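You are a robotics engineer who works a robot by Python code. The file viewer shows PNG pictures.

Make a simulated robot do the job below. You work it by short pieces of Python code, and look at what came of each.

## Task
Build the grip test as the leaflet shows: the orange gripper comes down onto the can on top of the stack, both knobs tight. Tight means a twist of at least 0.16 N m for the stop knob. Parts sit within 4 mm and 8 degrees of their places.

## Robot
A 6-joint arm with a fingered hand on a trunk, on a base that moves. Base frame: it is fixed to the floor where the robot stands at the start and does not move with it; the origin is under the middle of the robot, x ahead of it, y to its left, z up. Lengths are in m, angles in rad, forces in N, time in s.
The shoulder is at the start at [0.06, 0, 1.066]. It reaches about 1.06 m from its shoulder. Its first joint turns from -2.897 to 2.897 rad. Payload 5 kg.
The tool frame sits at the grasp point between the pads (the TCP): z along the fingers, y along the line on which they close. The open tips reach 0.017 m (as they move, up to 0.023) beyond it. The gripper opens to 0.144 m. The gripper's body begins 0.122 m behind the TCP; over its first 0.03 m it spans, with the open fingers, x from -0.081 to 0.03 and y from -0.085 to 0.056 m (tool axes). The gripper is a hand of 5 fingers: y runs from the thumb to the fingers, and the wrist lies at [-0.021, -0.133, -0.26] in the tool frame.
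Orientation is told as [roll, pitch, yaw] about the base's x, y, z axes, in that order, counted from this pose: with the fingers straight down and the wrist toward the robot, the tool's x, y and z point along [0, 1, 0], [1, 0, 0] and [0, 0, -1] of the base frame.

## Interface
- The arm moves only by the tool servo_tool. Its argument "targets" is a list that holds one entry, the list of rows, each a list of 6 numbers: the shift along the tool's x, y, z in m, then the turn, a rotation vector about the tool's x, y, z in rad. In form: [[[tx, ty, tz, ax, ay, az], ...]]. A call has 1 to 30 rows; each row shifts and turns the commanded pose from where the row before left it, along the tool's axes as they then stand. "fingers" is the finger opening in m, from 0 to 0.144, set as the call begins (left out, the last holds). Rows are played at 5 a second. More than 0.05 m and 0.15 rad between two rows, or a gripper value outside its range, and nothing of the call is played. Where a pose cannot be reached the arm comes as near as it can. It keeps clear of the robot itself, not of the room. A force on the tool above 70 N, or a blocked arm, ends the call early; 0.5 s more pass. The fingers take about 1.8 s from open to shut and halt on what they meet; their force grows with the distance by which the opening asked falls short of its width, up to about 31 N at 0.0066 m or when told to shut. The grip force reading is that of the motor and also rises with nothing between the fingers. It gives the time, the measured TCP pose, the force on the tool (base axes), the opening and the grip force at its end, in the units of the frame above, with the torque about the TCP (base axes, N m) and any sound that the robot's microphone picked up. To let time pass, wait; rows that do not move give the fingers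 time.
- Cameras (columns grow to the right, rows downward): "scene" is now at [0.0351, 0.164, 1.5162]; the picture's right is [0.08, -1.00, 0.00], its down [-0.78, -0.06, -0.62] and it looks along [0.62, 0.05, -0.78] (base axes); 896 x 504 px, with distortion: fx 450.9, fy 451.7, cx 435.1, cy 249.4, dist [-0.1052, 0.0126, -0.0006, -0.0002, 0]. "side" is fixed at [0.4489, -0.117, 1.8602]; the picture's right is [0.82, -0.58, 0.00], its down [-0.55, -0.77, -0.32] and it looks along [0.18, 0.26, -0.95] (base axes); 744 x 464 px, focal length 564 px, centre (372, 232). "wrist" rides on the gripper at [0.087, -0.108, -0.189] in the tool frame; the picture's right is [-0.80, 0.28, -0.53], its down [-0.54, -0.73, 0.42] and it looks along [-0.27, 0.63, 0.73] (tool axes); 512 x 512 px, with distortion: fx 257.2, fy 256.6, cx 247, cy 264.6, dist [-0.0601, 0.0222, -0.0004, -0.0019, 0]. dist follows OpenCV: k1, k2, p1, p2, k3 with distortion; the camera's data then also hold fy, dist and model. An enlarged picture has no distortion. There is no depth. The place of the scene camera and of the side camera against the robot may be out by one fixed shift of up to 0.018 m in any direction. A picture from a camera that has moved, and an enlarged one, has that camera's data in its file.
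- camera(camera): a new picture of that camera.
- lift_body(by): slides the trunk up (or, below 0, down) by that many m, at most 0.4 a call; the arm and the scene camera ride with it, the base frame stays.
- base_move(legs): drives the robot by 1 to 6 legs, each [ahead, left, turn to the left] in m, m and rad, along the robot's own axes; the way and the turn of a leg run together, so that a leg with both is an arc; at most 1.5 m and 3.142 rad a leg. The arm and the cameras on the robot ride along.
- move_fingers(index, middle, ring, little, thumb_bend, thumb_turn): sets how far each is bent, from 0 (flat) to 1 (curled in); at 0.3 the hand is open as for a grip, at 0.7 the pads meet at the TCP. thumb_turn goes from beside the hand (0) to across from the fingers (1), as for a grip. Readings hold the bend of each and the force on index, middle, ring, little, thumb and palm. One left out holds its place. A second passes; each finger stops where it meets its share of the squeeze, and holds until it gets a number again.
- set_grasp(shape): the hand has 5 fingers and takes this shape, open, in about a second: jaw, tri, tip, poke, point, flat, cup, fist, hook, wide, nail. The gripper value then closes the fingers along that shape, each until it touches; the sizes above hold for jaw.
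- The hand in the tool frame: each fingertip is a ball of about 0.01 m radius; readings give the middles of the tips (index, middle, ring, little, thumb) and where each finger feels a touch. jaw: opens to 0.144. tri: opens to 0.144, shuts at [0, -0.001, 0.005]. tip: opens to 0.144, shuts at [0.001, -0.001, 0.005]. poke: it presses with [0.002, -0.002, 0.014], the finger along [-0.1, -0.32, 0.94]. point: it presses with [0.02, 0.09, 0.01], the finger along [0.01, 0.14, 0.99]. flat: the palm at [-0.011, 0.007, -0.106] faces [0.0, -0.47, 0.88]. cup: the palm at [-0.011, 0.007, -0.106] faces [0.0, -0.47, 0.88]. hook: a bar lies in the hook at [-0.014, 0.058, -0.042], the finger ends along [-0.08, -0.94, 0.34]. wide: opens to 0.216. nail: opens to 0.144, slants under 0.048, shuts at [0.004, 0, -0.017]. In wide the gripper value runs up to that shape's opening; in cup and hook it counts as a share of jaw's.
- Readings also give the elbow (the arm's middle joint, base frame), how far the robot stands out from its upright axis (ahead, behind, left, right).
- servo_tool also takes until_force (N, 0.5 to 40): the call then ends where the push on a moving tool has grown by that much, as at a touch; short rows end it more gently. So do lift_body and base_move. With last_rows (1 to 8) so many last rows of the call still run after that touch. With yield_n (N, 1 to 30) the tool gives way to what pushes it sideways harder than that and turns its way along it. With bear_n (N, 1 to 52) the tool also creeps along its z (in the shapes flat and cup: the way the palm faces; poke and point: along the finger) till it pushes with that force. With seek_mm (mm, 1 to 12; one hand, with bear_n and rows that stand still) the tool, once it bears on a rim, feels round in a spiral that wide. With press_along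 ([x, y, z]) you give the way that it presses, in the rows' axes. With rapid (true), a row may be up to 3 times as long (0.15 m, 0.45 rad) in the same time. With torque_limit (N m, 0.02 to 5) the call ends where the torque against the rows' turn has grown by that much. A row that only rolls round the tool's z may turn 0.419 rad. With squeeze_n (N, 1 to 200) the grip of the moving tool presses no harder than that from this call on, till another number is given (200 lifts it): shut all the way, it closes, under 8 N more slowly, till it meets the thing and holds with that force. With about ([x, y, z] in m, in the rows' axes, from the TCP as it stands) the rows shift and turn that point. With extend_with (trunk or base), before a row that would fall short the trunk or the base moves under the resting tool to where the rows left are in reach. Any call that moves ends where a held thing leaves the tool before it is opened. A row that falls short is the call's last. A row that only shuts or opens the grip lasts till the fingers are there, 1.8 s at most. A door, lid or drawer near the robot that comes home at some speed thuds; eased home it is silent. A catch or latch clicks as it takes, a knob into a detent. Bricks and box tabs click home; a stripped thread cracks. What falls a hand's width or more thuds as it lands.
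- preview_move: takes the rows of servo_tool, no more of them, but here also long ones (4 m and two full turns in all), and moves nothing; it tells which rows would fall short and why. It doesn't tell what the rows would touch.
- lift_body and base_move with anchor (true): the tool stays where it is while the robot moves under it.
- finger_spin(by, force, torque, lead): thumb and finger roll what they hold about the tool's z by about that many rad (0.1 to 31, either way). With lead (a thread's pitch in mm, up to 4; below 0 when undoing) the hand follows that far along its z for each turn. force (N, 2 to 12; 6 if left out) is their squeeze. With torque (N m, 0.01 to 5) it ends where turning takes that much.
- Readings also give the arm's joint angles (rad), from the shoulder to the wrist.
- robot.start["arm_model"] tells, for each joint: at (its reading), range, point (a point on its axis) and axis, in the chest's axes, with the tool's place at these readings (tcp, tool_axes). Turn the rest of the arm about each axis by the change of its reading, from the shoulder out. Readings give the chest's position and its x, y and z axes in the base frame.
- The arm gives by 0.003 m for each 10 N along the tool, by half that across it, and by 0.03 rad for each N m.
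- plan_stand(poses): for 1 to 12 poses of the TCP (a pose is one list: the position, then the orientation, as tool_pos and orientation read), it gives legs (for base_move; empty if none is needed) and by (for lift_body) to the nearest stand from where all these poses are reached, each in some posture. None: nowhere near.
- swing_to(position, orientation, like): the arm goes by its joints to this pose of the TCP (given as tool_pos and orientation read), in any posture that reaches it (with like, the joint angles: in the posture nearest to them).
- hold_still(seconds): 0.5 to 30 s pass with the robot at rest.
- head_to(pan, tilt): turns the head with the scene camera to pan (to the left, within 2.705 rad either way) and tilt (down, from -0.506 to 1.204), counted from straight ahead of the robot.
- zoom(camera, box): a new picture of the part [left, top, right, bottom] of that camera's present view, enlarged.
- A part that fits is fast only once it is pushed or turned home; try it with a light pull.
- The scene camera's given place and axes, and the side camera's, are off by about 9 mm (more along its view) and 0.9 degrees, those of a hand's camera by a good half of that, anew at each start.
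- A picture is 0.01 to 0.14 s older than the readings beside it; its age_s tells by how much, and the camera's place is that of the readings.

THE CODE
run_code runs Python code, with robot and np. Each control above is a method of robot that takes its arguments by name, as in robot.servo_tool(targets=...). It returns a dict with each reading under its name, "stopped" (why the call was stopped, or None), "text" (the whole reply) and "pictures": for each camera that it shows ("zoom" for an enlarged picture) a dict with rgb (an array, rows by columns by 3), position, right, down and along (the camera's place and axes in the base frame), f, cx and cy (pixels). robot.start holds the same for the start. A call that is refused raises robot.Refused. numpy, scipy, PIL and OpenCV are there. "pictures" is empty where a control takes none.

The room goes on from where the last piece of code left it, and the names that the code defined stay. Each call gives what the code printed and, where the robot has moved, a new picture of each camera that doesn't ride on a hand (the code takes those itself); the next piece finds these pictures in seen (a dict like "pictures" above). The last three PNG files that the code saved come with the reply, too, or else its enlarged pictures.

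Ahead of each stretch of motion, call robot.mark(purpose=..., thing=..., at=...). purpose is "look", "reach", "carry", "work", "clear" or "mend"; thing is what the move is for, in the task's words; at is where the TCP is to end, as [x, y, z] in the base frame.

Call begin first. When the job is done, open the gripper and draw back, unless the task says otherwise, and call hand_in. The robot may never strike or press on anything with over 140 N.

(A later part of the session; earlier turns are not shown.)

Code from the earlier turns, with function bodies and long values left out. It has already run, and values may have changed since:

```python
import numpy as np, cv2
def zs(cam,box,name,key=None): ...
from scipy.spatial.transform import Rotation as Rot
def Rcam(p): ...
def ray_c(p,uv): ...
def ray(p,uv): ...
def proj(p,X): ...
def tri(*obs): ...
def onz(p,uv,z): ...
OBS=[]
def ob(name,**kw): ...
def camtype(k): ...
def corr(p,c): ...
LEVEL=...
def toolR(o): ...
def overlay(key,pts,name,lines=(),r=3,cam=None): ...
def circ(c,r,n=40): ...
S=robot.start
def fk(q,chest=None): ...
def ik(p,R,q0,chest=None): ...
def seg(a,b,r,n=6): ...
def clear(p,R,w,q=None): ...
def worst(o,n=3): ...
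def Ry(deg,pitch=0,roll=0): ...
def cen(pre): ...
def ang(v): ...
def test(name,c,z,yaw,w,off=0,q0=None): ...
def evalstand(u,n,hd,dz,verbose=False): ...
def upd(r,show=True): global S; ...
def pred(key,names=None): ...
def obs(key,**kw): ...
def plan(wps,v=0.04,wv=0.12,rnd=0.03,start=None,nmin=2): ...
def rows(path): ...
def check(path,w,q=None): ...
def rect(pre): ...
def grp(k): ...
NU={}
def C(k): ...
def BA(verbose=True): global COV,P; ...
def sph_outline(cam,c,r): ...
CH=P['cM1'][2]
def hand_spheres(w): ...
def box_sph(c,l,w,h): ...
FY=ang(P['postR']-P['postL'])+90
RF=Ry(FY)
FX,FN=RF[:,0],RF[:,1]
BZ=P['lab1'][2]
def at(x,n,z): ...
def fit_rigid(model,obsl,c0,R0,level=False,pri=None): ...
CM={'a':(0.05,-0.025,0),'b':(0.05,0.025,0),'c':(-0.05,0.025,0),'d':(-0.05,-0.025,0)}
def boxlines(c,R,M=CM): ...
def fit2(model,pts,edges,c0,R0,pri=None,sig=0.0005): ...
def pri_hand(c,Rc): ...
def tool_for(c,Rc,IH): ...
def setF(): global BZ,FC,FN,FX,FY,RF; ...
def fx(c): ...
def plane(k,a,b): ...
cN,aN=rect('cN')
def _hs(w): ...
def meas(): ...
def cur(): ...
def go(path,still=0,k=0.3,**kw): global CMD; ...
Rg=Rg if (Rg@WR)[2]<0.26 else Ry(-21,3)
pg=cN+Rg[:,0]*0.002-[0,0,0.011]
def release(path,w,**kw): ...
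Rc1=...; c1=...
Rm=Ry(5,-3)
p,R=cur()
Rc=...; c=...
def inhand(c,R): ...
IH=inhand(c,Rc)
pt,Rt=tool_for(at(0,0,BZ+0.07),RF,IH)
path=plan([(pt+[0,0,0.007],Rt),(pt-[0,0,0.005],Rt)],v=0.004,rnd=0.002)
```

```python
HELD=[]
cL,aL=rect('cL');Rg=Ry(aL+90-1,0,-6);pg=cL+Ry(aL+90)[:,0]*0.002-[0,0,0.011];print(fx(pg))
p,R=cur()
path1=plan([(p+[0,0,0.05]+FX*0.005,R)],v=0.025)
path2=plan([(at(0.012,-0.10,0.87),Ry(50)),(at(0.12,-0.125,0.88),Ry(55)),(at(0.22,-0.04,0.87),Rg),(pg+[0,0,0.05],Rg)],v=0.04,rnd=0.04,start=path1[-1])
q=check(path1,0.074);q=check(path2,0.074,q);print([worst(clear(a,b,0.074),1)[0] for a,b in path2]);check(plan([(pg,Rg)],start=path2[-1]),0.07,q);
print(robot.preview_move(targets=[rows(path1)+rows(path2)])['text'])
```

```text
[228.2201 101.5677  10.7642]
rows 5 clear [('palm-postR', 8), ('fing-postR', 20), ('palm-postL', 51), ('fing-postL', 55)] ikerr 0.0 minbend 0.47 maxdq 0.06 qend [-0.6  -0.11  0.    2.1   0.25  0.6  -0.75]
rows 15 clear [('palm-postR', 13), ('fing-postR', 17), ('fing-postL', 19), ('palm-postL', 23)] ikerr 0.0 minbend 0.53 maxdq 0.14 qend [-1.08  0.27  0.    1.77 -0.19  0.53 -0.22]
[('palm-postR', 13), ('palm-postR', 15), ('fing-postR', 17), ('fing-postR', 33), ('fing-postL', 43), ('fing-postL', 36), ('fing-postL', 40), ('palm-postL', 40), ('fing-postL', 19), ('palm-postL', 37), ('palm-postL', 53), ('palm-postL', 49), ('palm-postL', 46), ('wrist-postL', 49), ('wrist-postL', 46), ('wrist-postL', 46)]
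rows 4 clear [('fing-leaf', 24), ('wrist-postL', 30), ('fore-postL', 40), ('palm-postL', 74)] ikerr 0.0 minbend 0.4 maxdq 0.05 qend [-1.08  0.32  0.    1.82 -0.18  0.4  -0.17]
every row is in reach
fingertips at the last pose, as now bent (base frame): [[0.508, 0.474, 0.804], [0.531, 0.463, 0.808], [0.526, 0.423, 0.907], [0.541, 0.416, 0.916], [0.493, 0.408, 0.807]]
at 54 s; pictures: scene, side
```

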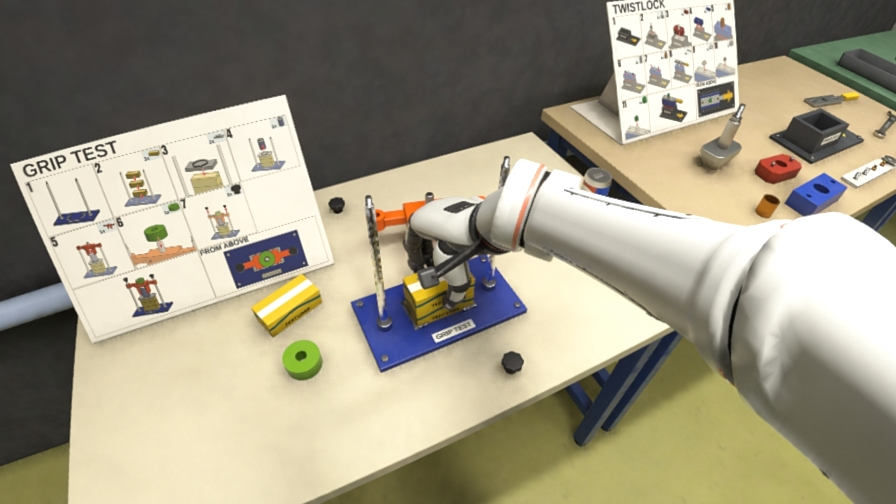

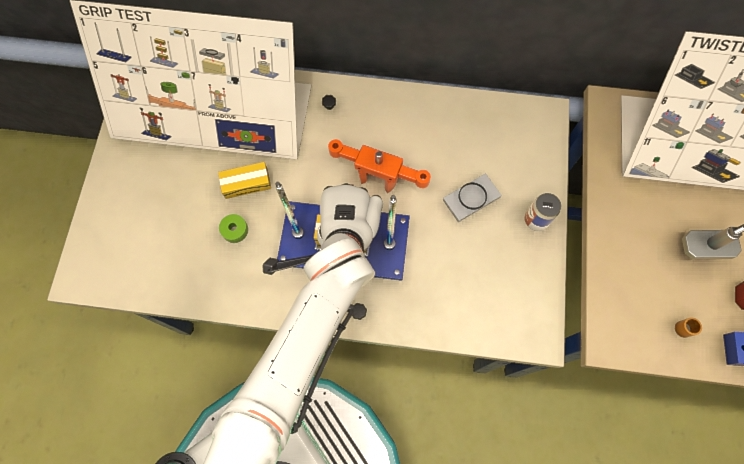

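```python
robot.mark(purpose='clear',thing='second carton',at=path1[-1][0].tolist())
release(path1,0.072)
path2=plan([(at(0.012,-0.10,0.87),Ry(50)),(at(0.135,-0.135,0.88),Ry(55)),(at(0.23,-0.05,0.87),Rg),(pg+[0,0,0.055],Rg),(pg+[0,0,0.03],Rg)],v=0.04,rnd=0.035)
check(path2,0.072)
robot.mark(purpose='reach',thing='third carton',at=pg.tolist())
go(path2)
zs('wrist',[120,220,320,420],'a.png','w18_a');pred('w18_a')
overlay('w18_a',[],'a.png',boxlines(cL,Ry(aL+90)))
zs('scene',[375,235,515,340],'b.png','sc18_a')
```

```text
{'t': 57.2, 'stopped': None, 'tool_pos': [0.5987, 0.2122, 0.8582], 'orientation': [0.002, -0.05, 0.91], 'ft_force': [0.4, -0.2, 0.0], 'ft_torque': [0.02, 0.02, 0.02], 'width': 0.072, 'gripper_force': 0.1, 'finger forces': [0.1, 0.1, 0.1, 0.1, 0.1, 0.0], 'joint angles': [-0.604, -0.117, 0.0, 2.108, 0.257, 0.593, -0.749], 'chest position': [0.1467, -0.1373, 0.8883]}
pos err mm [-0.8  0.9 -0.6] rot err deg [ 0.09 -0.07  0.  ]
rows 16 clear [('palm-postR', 13), ('fing-postR', 17), ('fing-postL', 36), ('wrist-postL', 37)] ikerr 0.0 minbend 0.48 maxdq 0.16 qend [-1.08  0.29  0.    1.79 -0.19  0.48 -0.2 ]
{'t': 60.9, 'stopped': None, 'tool_pos': [0.5051, 0.4402, 0.7902], 'orientation': [-0.108, 0.002, 1.171], 'ft_force': [0.1, 0.9, 0.0], 'ft_torque': [0.02, 0.01, 0.0], 'width': 0.072, 'gripper_force': 0.0, 'finger forces': [0.0, 0.1, 0.0, 0.0, 0.0, 0.1], 'joint angles': [-1.086, 0.284, 0.0, 1.794, -0.204, 0.476, -0.178], 'chest position': [0.1469, -0.1362, 0.8881]}
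pos err mm [-0.1  2.3 -0.7] rot err deg [-0.18 -0.13 -0.27]
w18_a {'cL1': (405, 282), 'cL2': (380, 395), 'cL3': (167, 270), 'cL4': (223, 155), 'leafBR': (442, 336)}
at 61 s; pictures: scene, side, a.png, b.png
```

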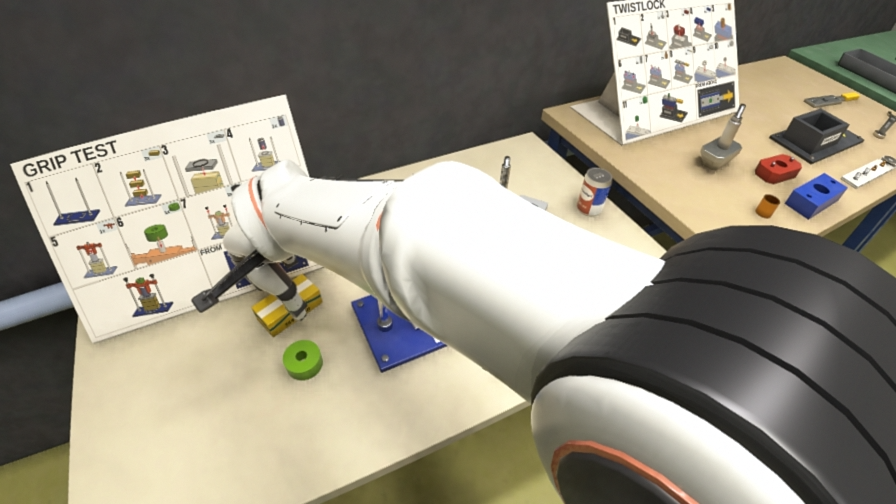

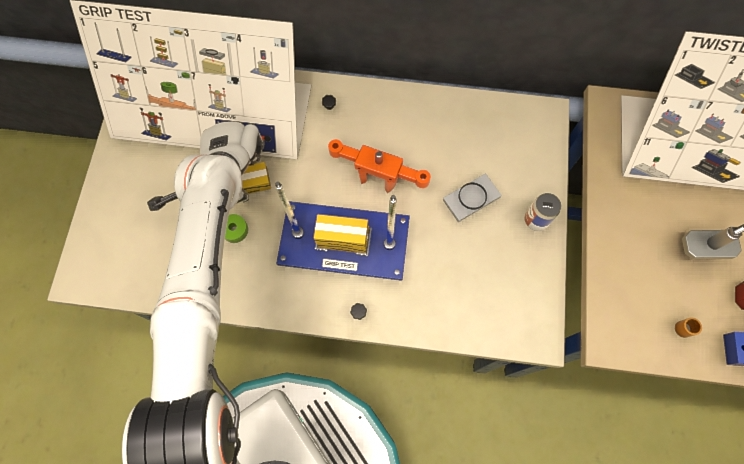

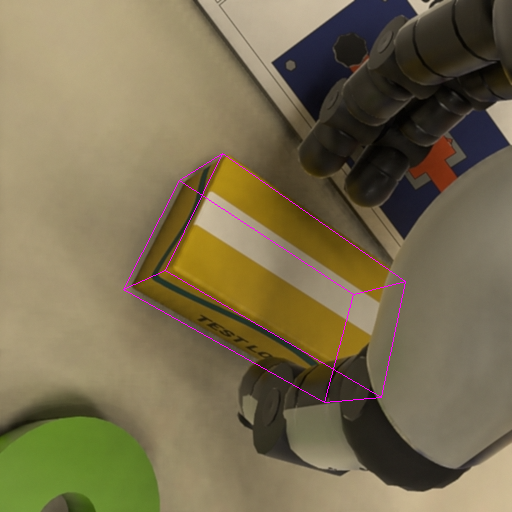

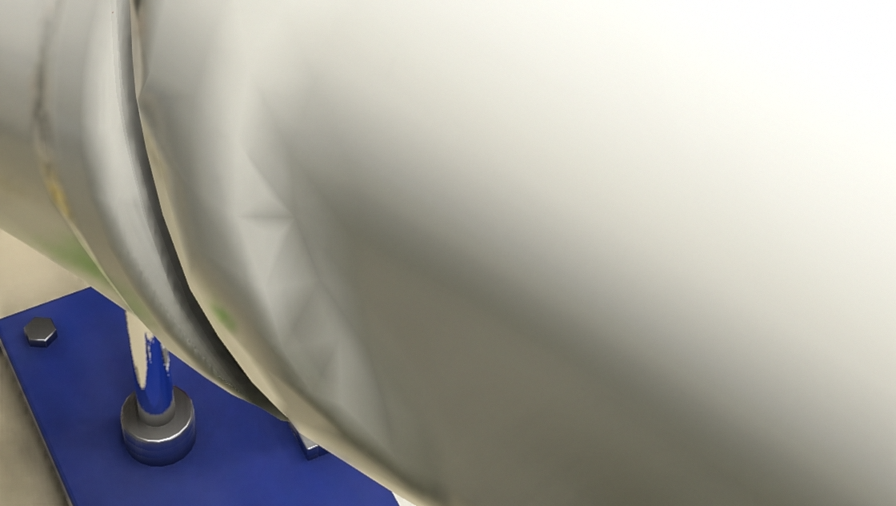

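```python
pg2=pg-Ry(aL+90)[:,0]*0.003
go(plan([(pg2,Rg)],v=0.015),fingers=0.066,until_force=6)
upd(robot.servo_tool(targets=[[[0]*6]],fingers=0.040,squeeze_n=22));print(S['fingertips'],S.get('touch'),S.get('mean force'))
zs('wrist',[120,220,320,420],'a.png','w19_a')
zs('scene',[240,260,340,345],'b.png','sc19_a')
zs('side',[295,195,395,270],'c.png','sd_st2')
print({k:proj(C('sd_st2'),at(0,0,BZ+0.07)+RF@CM[k])[0].round() for k in 'abcd'})
```

```text
{'t': 62.5, 'stopped': None, 'tool_pos': [0.5074, 0.4366, 0.7601], 'orientation': [-0.108, 0.0, 1.171], 'ft_force': [-0.6, 0.1, -0.1], 'ft_torque': [0.0, -0.01, 0.05], 'width': 0.066, 'gripper_force': 0.1, 'finger forces': [0.0, 0.0, 0.1, 0.1, 0.1, 0.0], 'joint angles': [-1.079, 0.319, 0.0, 1.826, -0.187, 0.398, -0.157], 'chest position': [0.1469, -0.1361, 0.8881]}
pos err mm [-0.6 -0.2 -0.8] rot err deg [-0.07 -0.17 -0.27]
{'t': 63.8, 'stopped': None, 'tool_pos': [0.5074, 0.4365, 0.7599], 'orientation': [-0.108, 0.002, 1.172], 'ft_force': [-0.5, 1.4, -0.2], 'ft_torque': [-0.05, 0.04, 0.01], 'width': 0.0449, 'gripper_force': 22.3, 'finger forces': [10.2, 9.1, 0.0, 0.1, 19.2, 0.0], 'joint angles': [-1.079, 0.319, 0.0, 1.826, -0.187, 0.398, -0.159], 'chest position': [0.1469, -0.1361, 0.8881]}
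[[0.012, 0.0308, 0.0058], [-0.0135, 0.0303, 0.0048], [-0.0348, -0.01, -0.0863], [-0.0501, -0.0114, -0.0946], [-0.0002, -0.0341, 0.004]] [[0.0127, 0.0239, 0.0066], [-0.0128, 0.0248, 0.0053], None, None, [0.0002, -0.0263, 0.0043]] [-0.12, -0.04, 0.33]
{'a': array([183., 262.]), 'b': array([208., 113.]), 'c': array([520., 150.]), 'd': array([500., 300.])}
at 64 s; pictures: scene, side, a.png, b.png, c.png
```

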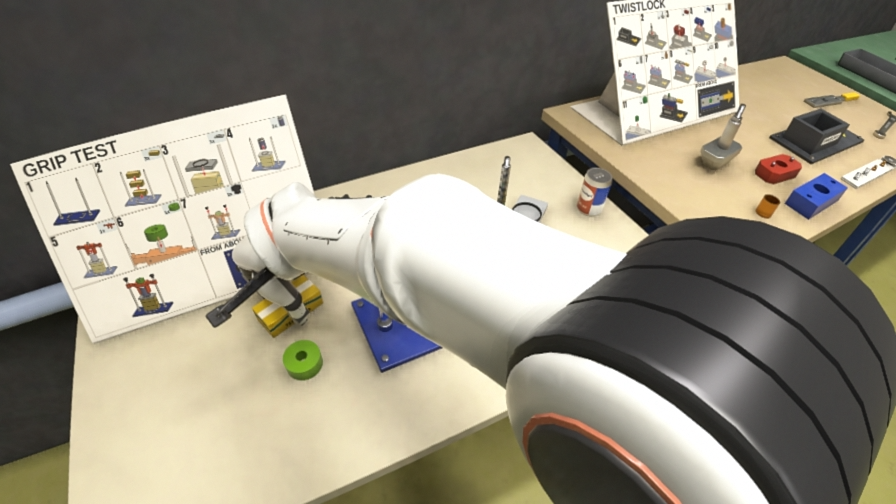

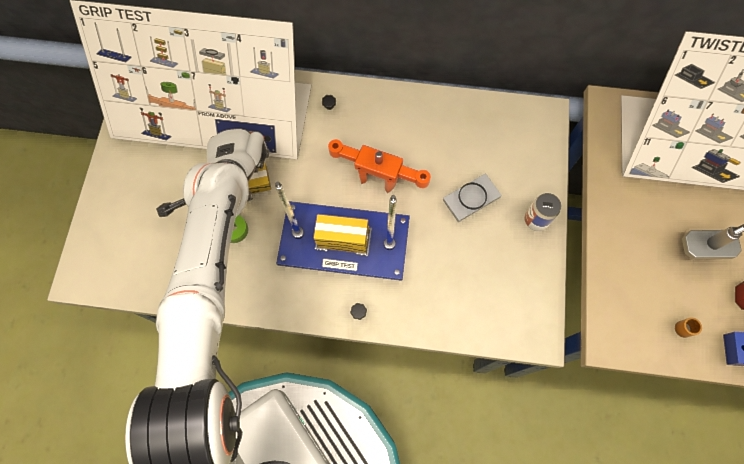

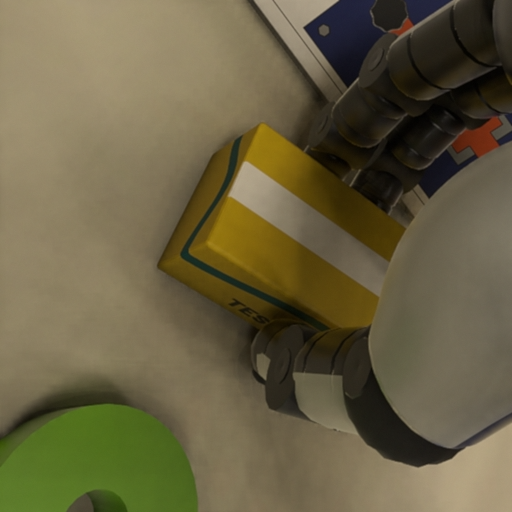

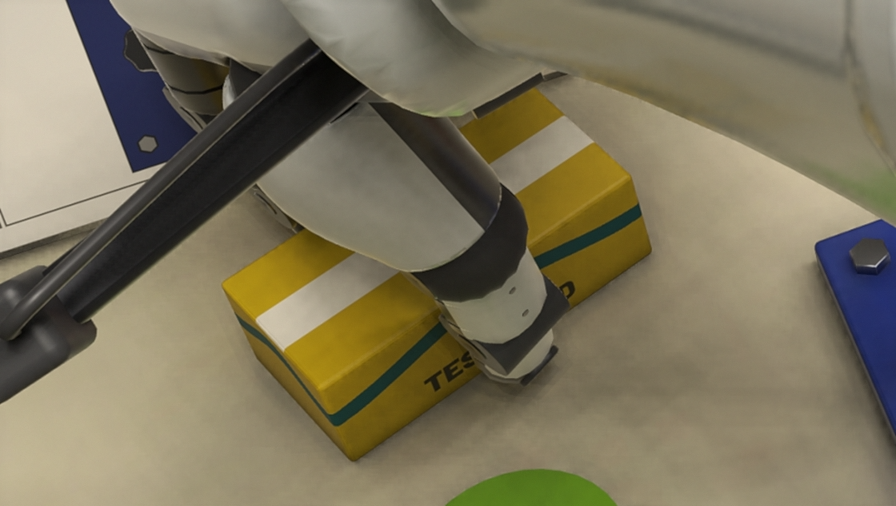

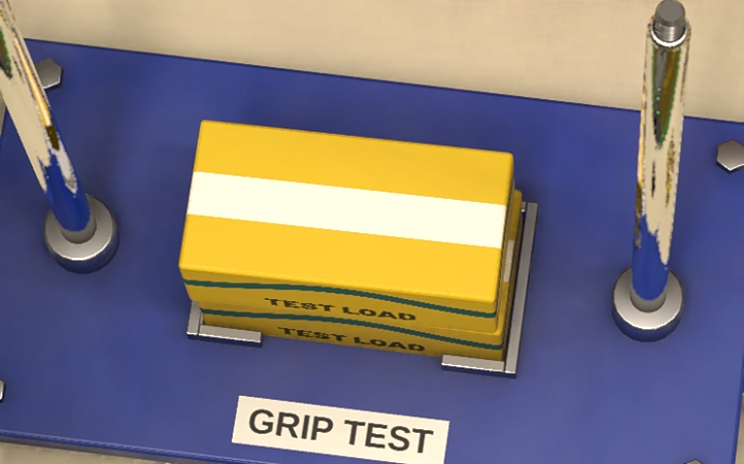

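```python
def lev(z): return lambda c,R:np.r_[R[:2,2]/0.002,(c[2]-z)/0.0005]
c2,Rc2=fit2(CM,[('a','sd_st2',(178,267)),('b','sd_st2',(201,119)),('c','sd_st2',(515,153)),('d','sd_st2',(497,302))],[],at(0,0,BZ+0.07),RF,lev(BZ+0.07));print(fx(c2),ang(Rc2[:,1])-FY)
print(proj(C('sd_st2'),[P[k] for k in ('lab1','lab2','postR','fFR','fNR','fNL')]))
c,Rc=fit2(CM,[('b','w19_a',(261,122)),('a','w19_a',(207,245)),('A','w19_a',(156,266)),('a','sc19_a',(319,392)),('A','sc19_a',(354,462)),('b','sc19_a',(221,282)),('d','sc19_a',(633,176)),('D','sc19_a',(652,252)),('c','sc19_a',(534,86))],[],cL,Ry(68),lev(CH))
IH=inhand(c,Rc)
HELD=box_sph(IH[0]+[0,0,0.0175],0.1,0.05,0.035)
pt,Rt=tool_for(at(0.0005,-0.0003,BZ+0.105+0.014),RF,IH)
p,R=cur()
path=plan([(p+[0,0,0.05],R),(at(0.23,-0.05,0.84),R),(at(0.135,-0.13,0.86),Ry(56,0,-6)),(at(0.008,-0.10,0.868),Rt),(pt+[0,0,0.006]-FN*0.02,Rt),(pt,Rt)],v=0.032,wv=0.10,rnd=0.035)
check(path,0.05);print([worst(clear(a,b,0.05),1)[0] for a,b in path])
robot.mark(purpose='carry',thing='third carton',at=(pt-[0,0,0.014]).tolist())
go(path);print(S['fingertips'],S.get('touch'))
zs('wrist',[120,220,320,420],'a.png','w20_a')
zs('scene',[375,225,515,330],'b.png','sc20_a')
p,R=cur();c,Rc=p+R@IH[0],R@IH[1]
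print([proj(C('w20_a'),c+Rc@CM[k])[0].round() for k in 'abA'],{k:proj(C('sc20_a'),c+Rc@CM[k])[0].round() for k in 'abcdABD'})
```

```text
fit rms 0.36 sd mm [0.3 0.3 0.5] deg [0.1 0.1 0.3]
[ 1.2996 -1.4306 70.023 ] 0.6418407085664839
[[240.0297 394.6913]
 [449.4085 420.953 ]
 [670.0401  11.1778]
 [537.8028 204.7716]
 [515.03   372.8672]
 [187.3362 333.1365]]
fit rms 1.39 sd mm [0.3 0.3 0.5] deg [0.1 0.1 0.2]
in hand mm [ -1.2   0.1 -10.7] deg [-0.03  6.14 -0.68]
rows 20 clear [('fing-postR', 21), ('palm-postR', 22), ('wrist-postL', 28), ('fing-leaf', 32)] ikerr 0.0 minbend 0.4 maxdq 0.09 qend [-0.7  -0.11  0.    2.08 -0.18  0.6  -0.29]
[('wrist-postL', 28), ('wrist-postL', 29), ('wrist-postL', 35), ('wrist-postL', 44), ('palm-postL', 52), ('palm-postL', 49), ('palm-postL', 57), ('palm-postL', 65), ('fing-postL', 60), ('fing-postL', 43), ('fing-postL', 38), ('fing-postL', 51), ('fing-postL', 55), ('fing-postL', 45), ('fing-postL', 40), ('fing-postL', 48), ('fing-postR', 45), ('fing-postR', 25), ('fing-postR', 21), ('palm-postR', 22), ('palm-postR', 23)]
{'t': 68.2, 'stopped': None, 'tool_pos': [0.6037, 0.2089, 0.8571], 'orientation': [-0.107, 0.001, 0.82], 'ft_force': [0.2, 0.1, -1.9], 'ft_torque': [-0.05, 0.01, -0.02], 'width': 0.0447, 'gripper_force': 22.4, 'finger forces': [10.1, 9.5, 0.0, 0.0, 19.5, 0.0], 'joint angles': [-0.698, -0.106, 0.0, 2.082, -0.175, 0.593, -0.293], 'chest position': [0.1471, -0.1367, 0.8881]}
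pos err mm [-0.4  0.  -1.2] rot err deg [-0.04  0.05  0.2 ]
[[0.012, 0.0308, 0.0058], [-0.0135, 0.0303, 0.0048], [-0.0363, -0.006, -0.0935], [-0.0529, -0.0071, -0.0994], [-0.0002, -0.0341, 0.004]] [[0.0121, 0.0239, 0.0056], [-0.0131, 0.0243, 0.0043], None, None, [-0.0001, -0.0252, 0.0043]]
[array([206., 246.]), array([263., 123.]), array([156., 270.])] {'a': array([304., 263.]), 'b': array([237., 149.]), 'c': array([528.,  51.]), 'd': array([606., 155.]), 'A': array([307., 338.]), 'B': array([243., 225.]), 'D': array([598., 231.])}
at 68 s; pictures: scene, side, a.png, b.png
```

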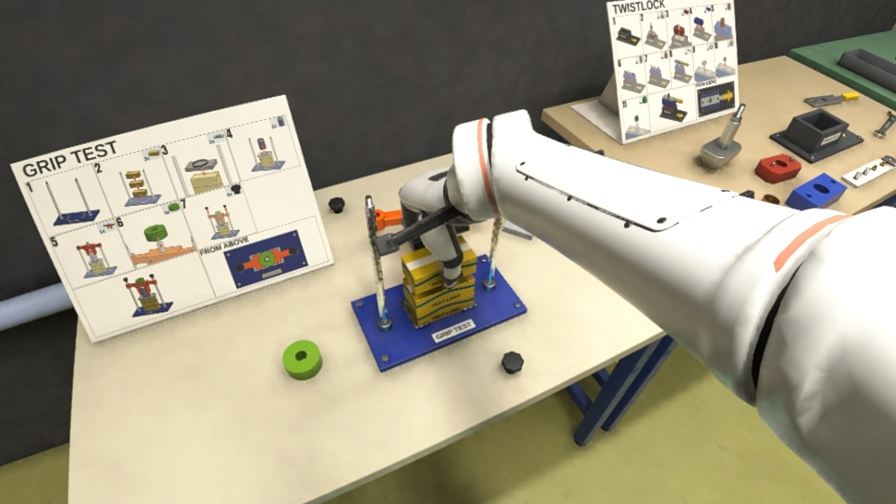

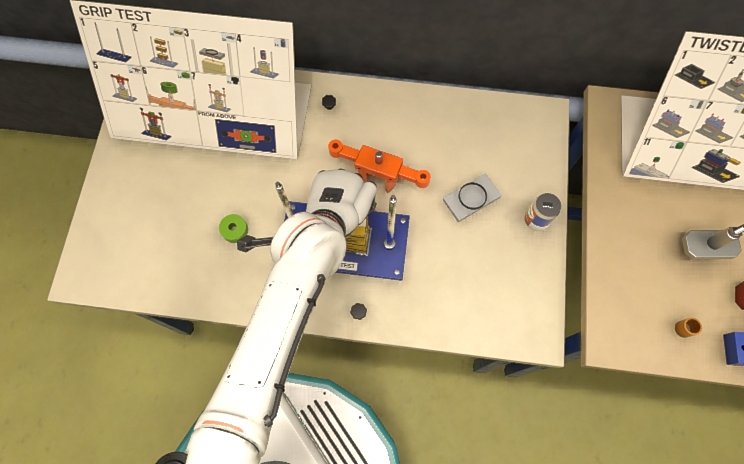

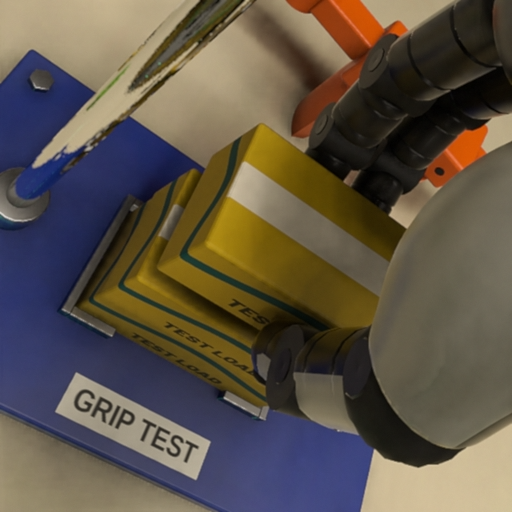

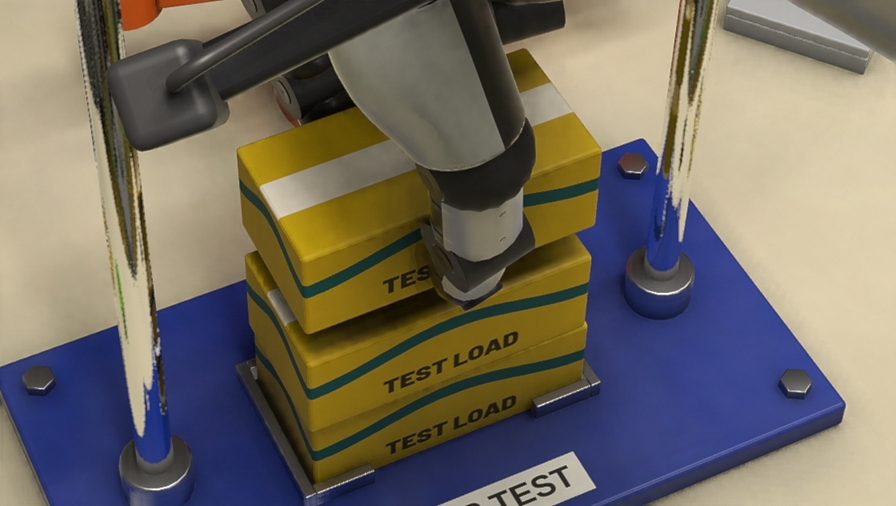

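```python
c,Rc=fit2(CM,[('b','w20_a',(261,122)),('a','w20_a',(206,245)),('A','w20_a',(156,266)),('a','sc20_a',(302,261)),('A','sc20_a',(306,337)),('b','sc20_a',(236,148)),('c','sc20_a',(525,46)),('d','sc20_a',(603,151)),('D','sc20_a',(596,227))],[(('b','c'),'w20_a',(405,228))],c,Rc)
print(fx(c),np.degrees(Rot.from_matrix(RF.T@Rc).as_rotvec()))
IH=inhand(c,Rc)
pt,Rt=tool_for(at(0.0,-0.0003,BZ+0.105),RF,IH)
path=plan([(pt+[0,0,0.007],Rt),(pt-[0,0,0.005],Rt)],v=0.004,rnd=0.002);check(path,0.05)
go(path,until_force=3);print('dz to expected',(S['tool_pos'][2]-pt[2])*1000)
zs('scene',[375,225,515,330],'b.png','sc21_a')
print({k:proj(C('sc21_a'),at(0,0,BZ+0.105)+RF@CM[k])[0].round() for k in 'abcdABD'})
cP,aP=rect('pl');print(cP,aP,P['tabNR'])
overlay('w2_b',[P['pl%d'%i] for i in (1,2,3,4)],'a.png')
for key,uv in (('sc4_cM',(338,86)),('sc4_cM',(340,69)),('sc4_cM',(342,63))):
    o,d=ray(C(key),uv);t=((P['pl3']-o)[:2]@d[:2])/(d[:2]@d[:2]);print(o+d*t)
```

```text
fit rms 0.52 sd mm [0.8 0.4 1.1] deg [0.5 0.5 0.3]
[  0.9261   0.693  118.6718] [-0.1225 -0.4175 -0.3372]
in hand mm [ -0.8   1.2 -10.8] deg [-0.19  5.72 -0.95]
rows 8 clear [('palm-postR', 21), ('fing-postR', 24), ('held-postR', 32), ('held-postL', 35)] ikerr 0.0 minbend 0.54 maxdq 0.01 qend [-0.69 -0.09  0.    2.11 -0.16  0.54 -0.28]
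{'t': 70.2, 'stopped': "stopped in row 7: the force on the tool changed by as much as was asked; the commanded pose now lies on the row's line, as far along as the tool got", 'tool_pos': [0.6043, 0.2077, 0.8441], 'orientation': [-0.099, -0.003, 0.81], 'ft_force': [-0.1, 0.5, 0.3], 'ft_torque': [-0.03, -0.03, 0.01], 'width': 0.0445, 'gripper_force': 20.9, 'finger forces': [9.0, 10.0, 0.0, 0.0, 19.1, 0.1], 'joint angles': [-0.693, -0.101, 0.0, 2.114, -0.155, 0.545, -0.276], 'chest position': [0.147, -0.1372, 0.8874]}
pos err mm [0.4 0.1 4.8] rot err deg [ 0.26 -0.18 -0.1 ]
dz to expected -0.20020803465226056
{'a': array([306., 291.]), 'b': array([241., 177.]), 'c': array([527.,  79.]), 'd': array([604., 183.]), 'A': array([309., 364.]), 'B': array([246., 251.]), 'D': array([595., 257.])}
[0.8801 0.1292 0.7496] -4.091703650667288 [ 0.8079 -0.2467  0.7369]
[0.8244 0.103  0.7381]
[0.8244 0.1036 0.7461]
[0.8244 0.1034 0.7491]
at 70 s; pictures: scene, side, b.png, a.png
```

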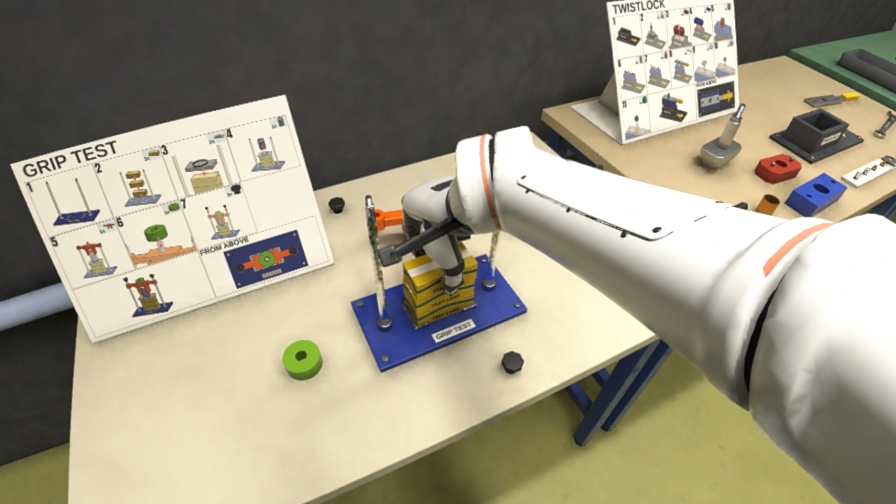

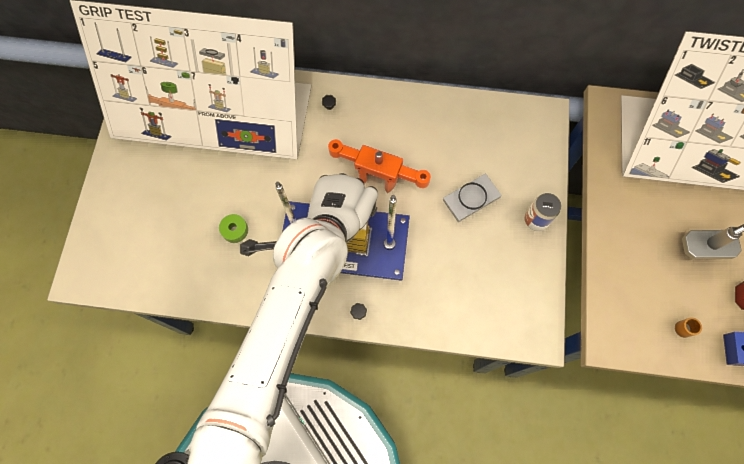

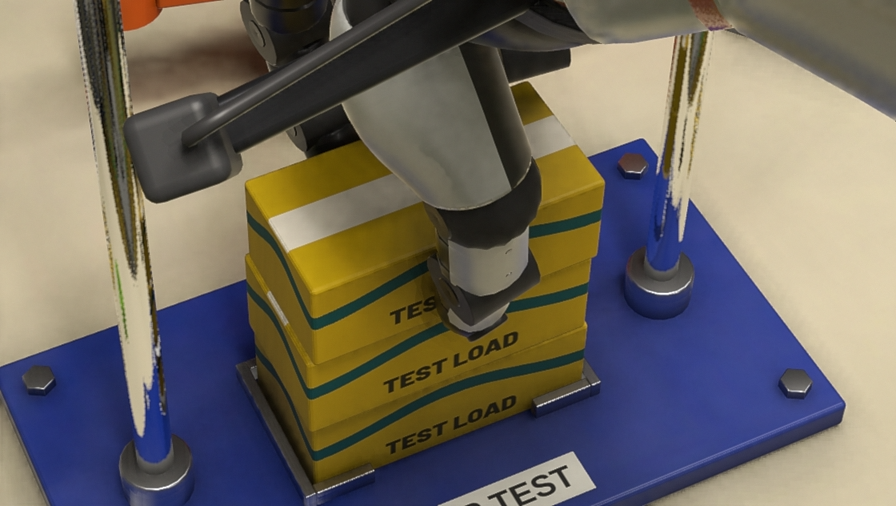

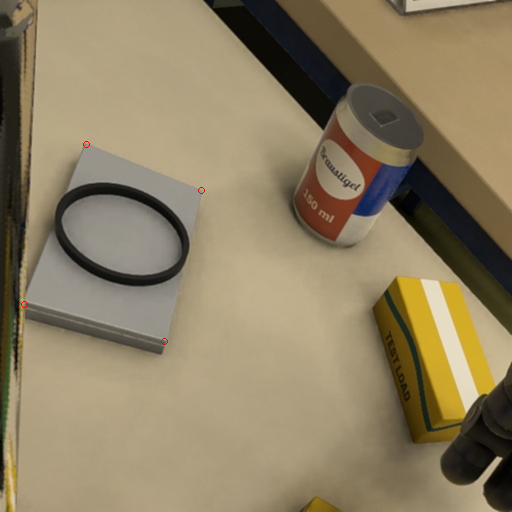

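```python
HELD=[]
TZ=0.7375
Rg=Ry(aP+90);pg=cP+Rg[:,0]*0.001;pg[2]=TZ+0.0158;print(fx(pg))
p,R=cur()
path1=plan([(p+[0,0,0.052]+FX*0.002,R)],v=0.025)
path2=plan([(at(0.005,0.075,0.93),Ry(50,0,-3)),(at(-0.10,0.135,0.935),Ry(62)),(np.r_[(pg+FX*0.02)[:2],0.88],Rg),(pg+[0,0,0.06],Rg),(pg+[0,0,0.035],Rg)],v=0.04,rnd=0.04,start=path1[-1])
q=check(path1,0.074);q=check(path2,0.076,q);print([worst(clear(a,b,0.076),1)[0] for a,b in path2]);check(plan([(pg,Rg)],start=path2[-1]),0.076,q);
print(robot.preview_move(targets=[rows(path1)+rows(path2)])['text'])
```

```text
[-255.8964  126.8375    3.1912]
rows 5 clear [('palm-postR', 21), ('fing-postR', 24), ('palm-postL', 43), ('fing-postL', 55)] ikerr 0.0 minbend 0.55 maxdq 0.05 qend [-0.7  -0.14  0.    2.02 -0.2   0.71 -0.31]
rows 14 clear [('palm-postR', 24), ('fing-postR', 26), ('thumb-postR', 40), ('palm-postL', 44)] ikerr 0.0 minbend 0.71 maxdq 0.21 qend [-0.19  0.83  0.    0.95  0.23  1.48 -1.92]
[('palm-postR', 24), ('fing-postR', 28), ('fing-postR', 36), ('palm-postR', 57), ('thumb-postR', 53), ('thumb-postR', 40), ('thumb-postR', 50), ('thumb-postR', 68), ('cam-postR', 80), ('cam-postR', 94), ('cam-postR', 121), ('cam-postR', 132), ('cam-postR', 136), ('cam-postR', 138), ('cam-postR', 139)]
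rows 3 clear [('fore-postR', 137), ('cam-postR', 139), ('palm-postR', 167), ('fing-postR', 170)] ikerr 0.0 minbend 1.41 maxdq 0.04 qend [-0.19  0.85  0.    1.    0.28  1.41 -1.94]
every row is in reach
fingertips at the last pose, as now bent (base frame): [[0.869, 0.162, 0.782], [0.894, 0.161, 0.783], [0.915, 0.122, 0.881], [0.932, 0.119, 0.888], [0.878, 0.096, 0.784]]
at 70 s; pictures: scene, side
```

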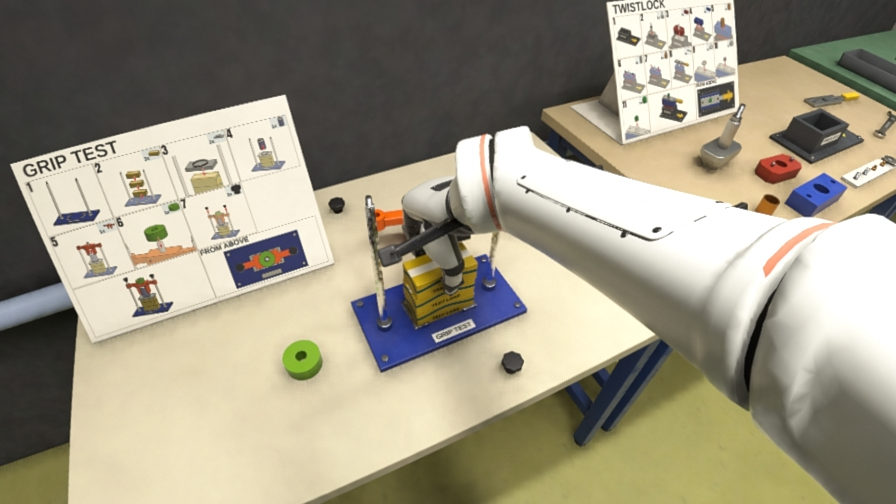

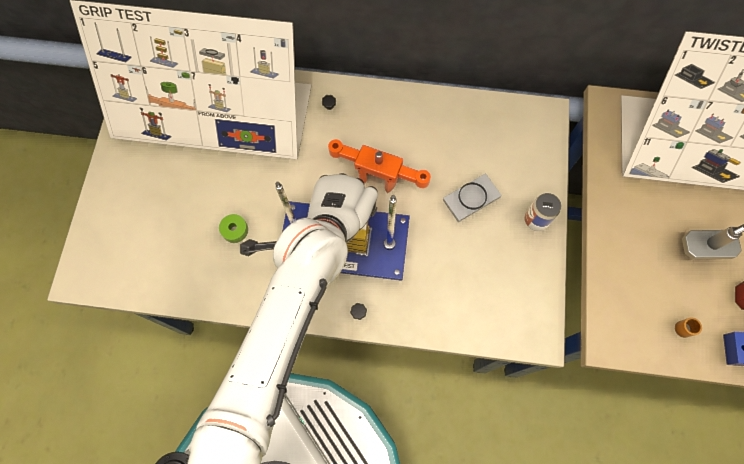

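```python
robot.mark(purpose='clear',thing='third carton',at=path1[-1][0].tolist())
release(path1,0.074)
path2=plan([(at(0.005,0.075,0.93),Ry(50,0,-3)),(at(-0.10,0.135,0.935),Ry(62)),(np.r_[(pg+FX*0.02)[:2],0.88],Rg),(pg+[0,0,0.06],Rg),(pg+[0,0,0.028],Rg)],v=0.04,rnd=0.04)
robot.mark(purpose='reach',thing='grey plate',at=pg.tolist())
go(path2)
zs('wrist',[110,220,320,430],'a.png','w22_a');pred('w22_a')
zs('scene',[375,225,515,330],'b.png','sc22_a')
zs('side',[295,190,395,265],'c.png','sd_st3')
print({k:proj(C('sd_st3'),at(0,0,BZ+0.105)+RF@CM[k])[0].round() for k in 'abcd'})
print({k:proj(C('sc22_a'),at(0,0,BZ+0.105)+RF@CM[k])[0].round() for k in 'abcd'})
```

```text
{'t': 73.0, 'stopped': None, 'tool_pos': [0.6017, 0.2112, 0.8951], 'orientation': [-0.098, 0.0, 0.811], 'ft_force': [-0.5, -0.2, -0.4], 'ft_torque': [0.02, -0.02, -0.01], 'width': 0.0737, 'gripper_force': 0.1, 'finger forces': [0.1, 0.0, 0.0, 0.0, 0.0, 0.0], 'joint angles': [-0.702, -0.14, 0.0, 2.019, -0.204, 0.707, -0.309], 'chest position': [0.1469, -0.1372, 0.8874]}
pos err mm [-1.1  2.1 -1. ] rot err deg [-0.09  0.16  0.06]
{'t': 76.5, 'stopped': None, 'tool_pos': [0.8814, 0.1299, 0.7818], 'orientation': [0.003, 0.002, 1.505], 'ft_force': [0.1, 0.2, -0.6], 'ft_torque': [0.06, -0.03, 0.01], 'width': 0.0737, 'gripper_force': 0.1, 'finger forces': [0.0, 0.0, 0.0, 0.1, 0.0, 0.0], 'joint angles': [-0.19, 0.836, 0.0, 0.958, 0.239, 1.468, -1.927], 'chest position': [0.1483, -0.1369, 0.8886]}
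pos err mm [2.3 0.6 0.5] rot err deg [-0.1   0.18  0.32]
w22_a {'pl1': (409, 265), 'pl2': (380, 391), 'pl3': (149, 263), 'pl4': (211, 142), 'cN1': (41, 200)}
{'a': array([171., 258.]), 'b': array([197., 105.]), 'c': array([519., 143.]), 'd': array([498., 297.])}
{'a': array([304., 293.]), 'b': array([239., 179.]), 'c': array([526.,  80.]), 'd': array([602., 185.])}
at 76 s; pictures: scene, side, a.png, b.png, c.png
```

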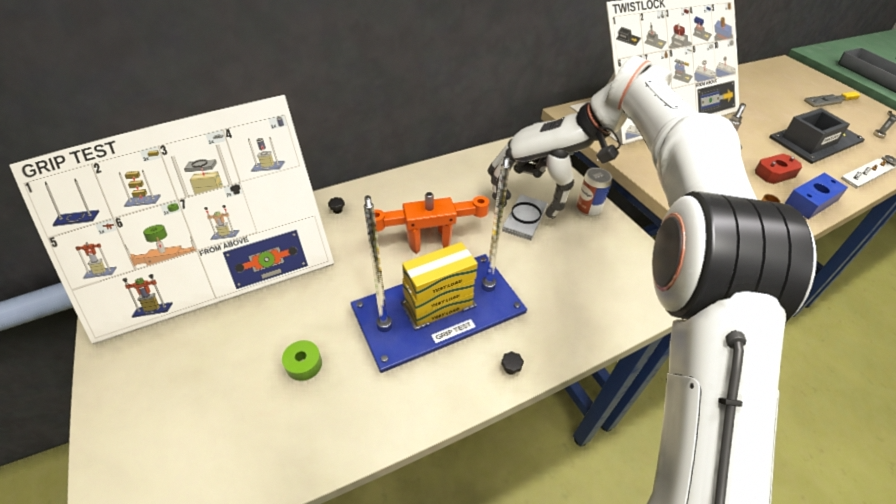

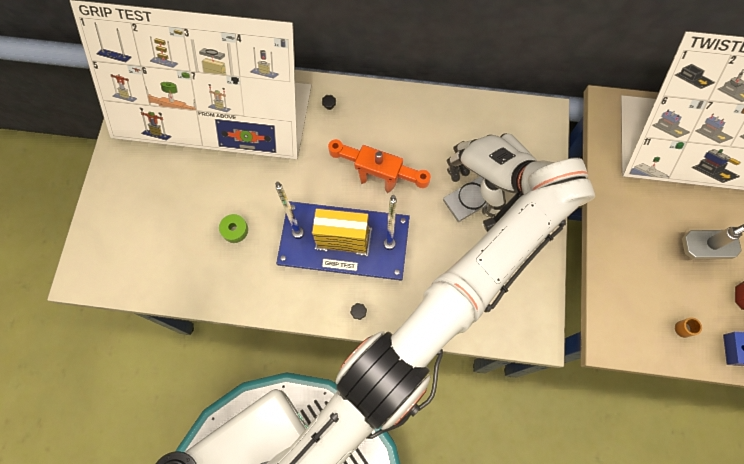

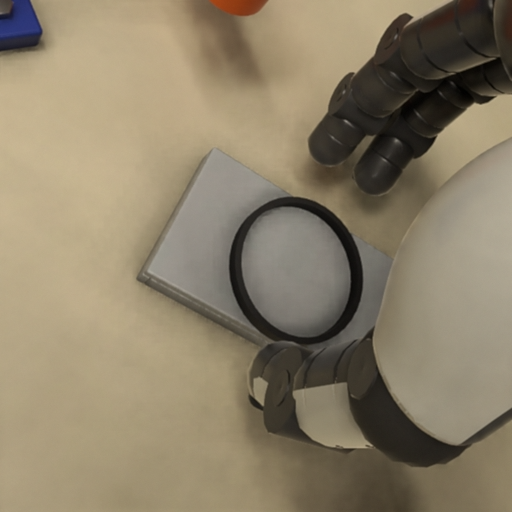

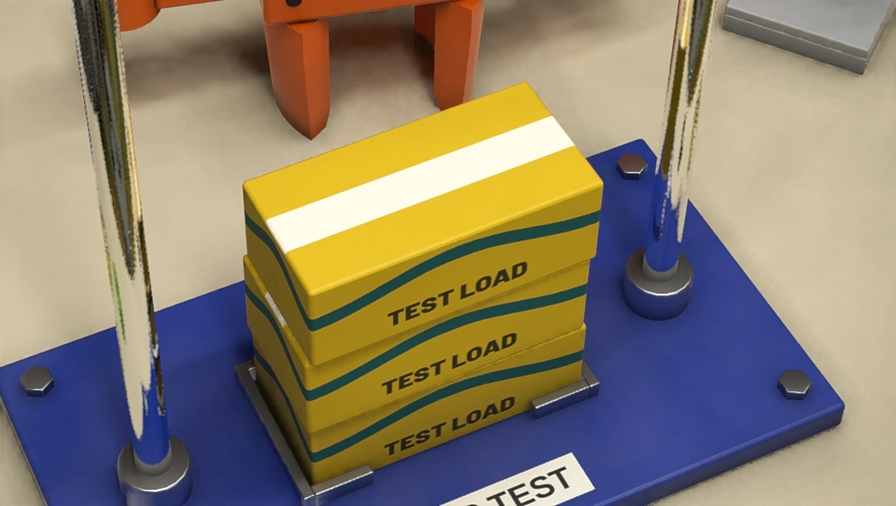

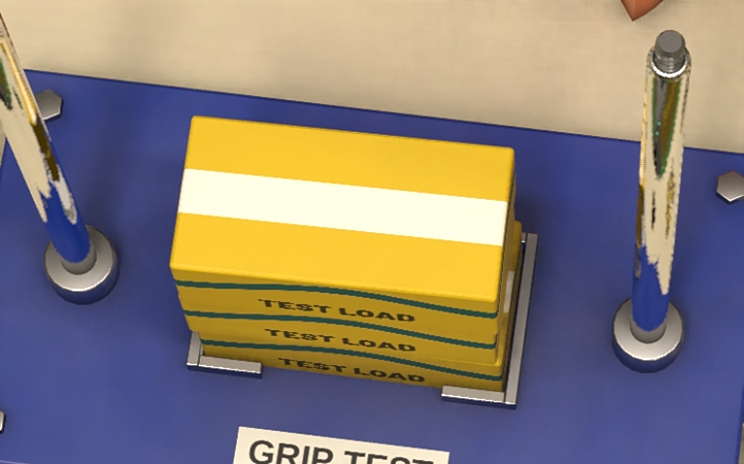

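```python
obs('sc22_a',bFL=(36,380),bFR=(632,165),bNR=(795,383),fNL=(304,498),fNR=(599,381),s3a=(308,294),s3b=(242,182),s3c=(527,81),s3d=(604,183),pl3=(868,53))
obs('sd_st3',s3a=(169,266),s3b=(191,115),s3c=(515,148),s3d=(498,302),postR=(670,43),lab1=(239,426),fFR=(538,234),fNR=(515,403),fNL=(187,363))
obs('w22_a',pl3=(146,269),pl4=(214,148))
OBS[:]=[o for o in OBS if not(o[0]=='pl3' and o[1]=='sc22_a')]
LEVEL.append(['s3a','s3b','s3c','s3d'])
BA(['pl3','pl4','postL','postR']);setF()
for k in 'abcd': print(fx(P['s3'+k]).round(1))
print(rect('pl'),NU['w22'])
```

```text
cost 91.44355839973126 n 260
{'scene': array([ 0.0068, -0.0007,  0.0012, -0.0062,  0.0051, -0.0021]), 'side': array([ 0.0033, -0.0029,  0.0023, -0.0002, -0.0048,  0.002 ]), 'wrist': array([-0.001 , -0.0015, -0.0033,  0.0113,  0.0004, -0.0001])}
wrist sd [0.0022 0.0018 0.003  0.0018 0.0016 0.0019]
big [('cR4', 'sd_right', np.float64(2.8)), ('cM4', 'w0_right', np.float64(2.9)), ('cM3', 'sc1_right', np.float64(2.5)), ('cR4', 'sc4_cM', np.float64(3.1))]
pl3 [0.8248 0.1035 0.7489] [0.0006 0.0006 0.0042]
pl4 [0.8282 0.1617 0.7484] [0.0007 0.0006 0.0042]
postL [0.5359 0.2728 1.0126] [0.0008 0.0007 0.0041]
postR [0.6752 0.1445 1.0126] [0.0007 0.0006 0.0041]
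FC [0.6055 0.2086 1.0126] 47.35272713168397 0.7497129202984951
[ 49.9 -28.2 107.2]
[ 50.6  20.7 107.3]
[-49.1  22.3 107.1]
[-50.1 -27.  107.1]
(array([0.8809, 0.1286, 0.749 ]), np.float64(-4.203270396810994)) [ 0.     -0.0004  0.0001  0.0005 -0.     -0.    ]
at 76 s; pictures: none, as the robot has not moved
```

```python
def stacklines(offs,h=0.035):
    L=[]
    for i,(x,n) in enumerate(offs): L+=boxlines(at(x,n,BZ+h*(i+1)),RF)
    return L
zs('scene',[392,255,442,335],'a.png','sc22_b')
zs('scene',[440,238,490,318],'b.png','sc22_c')
zs('side',[305,203,377,260],'c.png','sd_st3b')
for k in ('sc22_b','sc22_c','sd_st3b'):
    print(k,[{n:tuple(proj(C(k),at(0,0,BZ+0.035*i)+RF@CM[n])[0].round()) for n in 'abcd'} for i in (1,2,3)][2]);pred(k,['fFL','fNL','fNR','fFR'])
```

```text
sc22_b {'a': (np.float64(436.0), np.float64(194.0)), 'b': (np.float64(350.0), np.float64(44.0)), 'c': (np.float64(727.0), np.float64(-85.0)), 'd': (np.float64(827.0), np.float64(52.0))}
sc22_b {'fFL': (346, 293), 'fNL': (438, 466), 'fNR': (824, 314), 'fFR': (718, 156)}
sc22_c {'a': (np.float64(132.0), np.float64(302.0)), 'b': (np.float64(45.0), np.float64(151.0)), 'c': (np.float64(424.0), np.float64(22.0)), 'd': (np.float64(524.0), np.float64(159.0))}
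sc22_c {'fFL': (41, 401), 'fNR': (520, 422), 'fFR': (414, 263)}
sd_st3b {'a': (np.float64(140.0), np.float64(234.0)), 'b': (np.float64(174.0), np.float64(32.0)), 'c': (np.float64(598.0), np.float64(82.0)), 'd': (np.float64(570.0), np.float64(285.0))}
sd_st3b {'fFL': (198, 152), 'fNL': (161, 373), 'fNR': (593, 425), 'fFR': (623, 204)}
at 76 s; pictures: a.png, b.png, c.png
```

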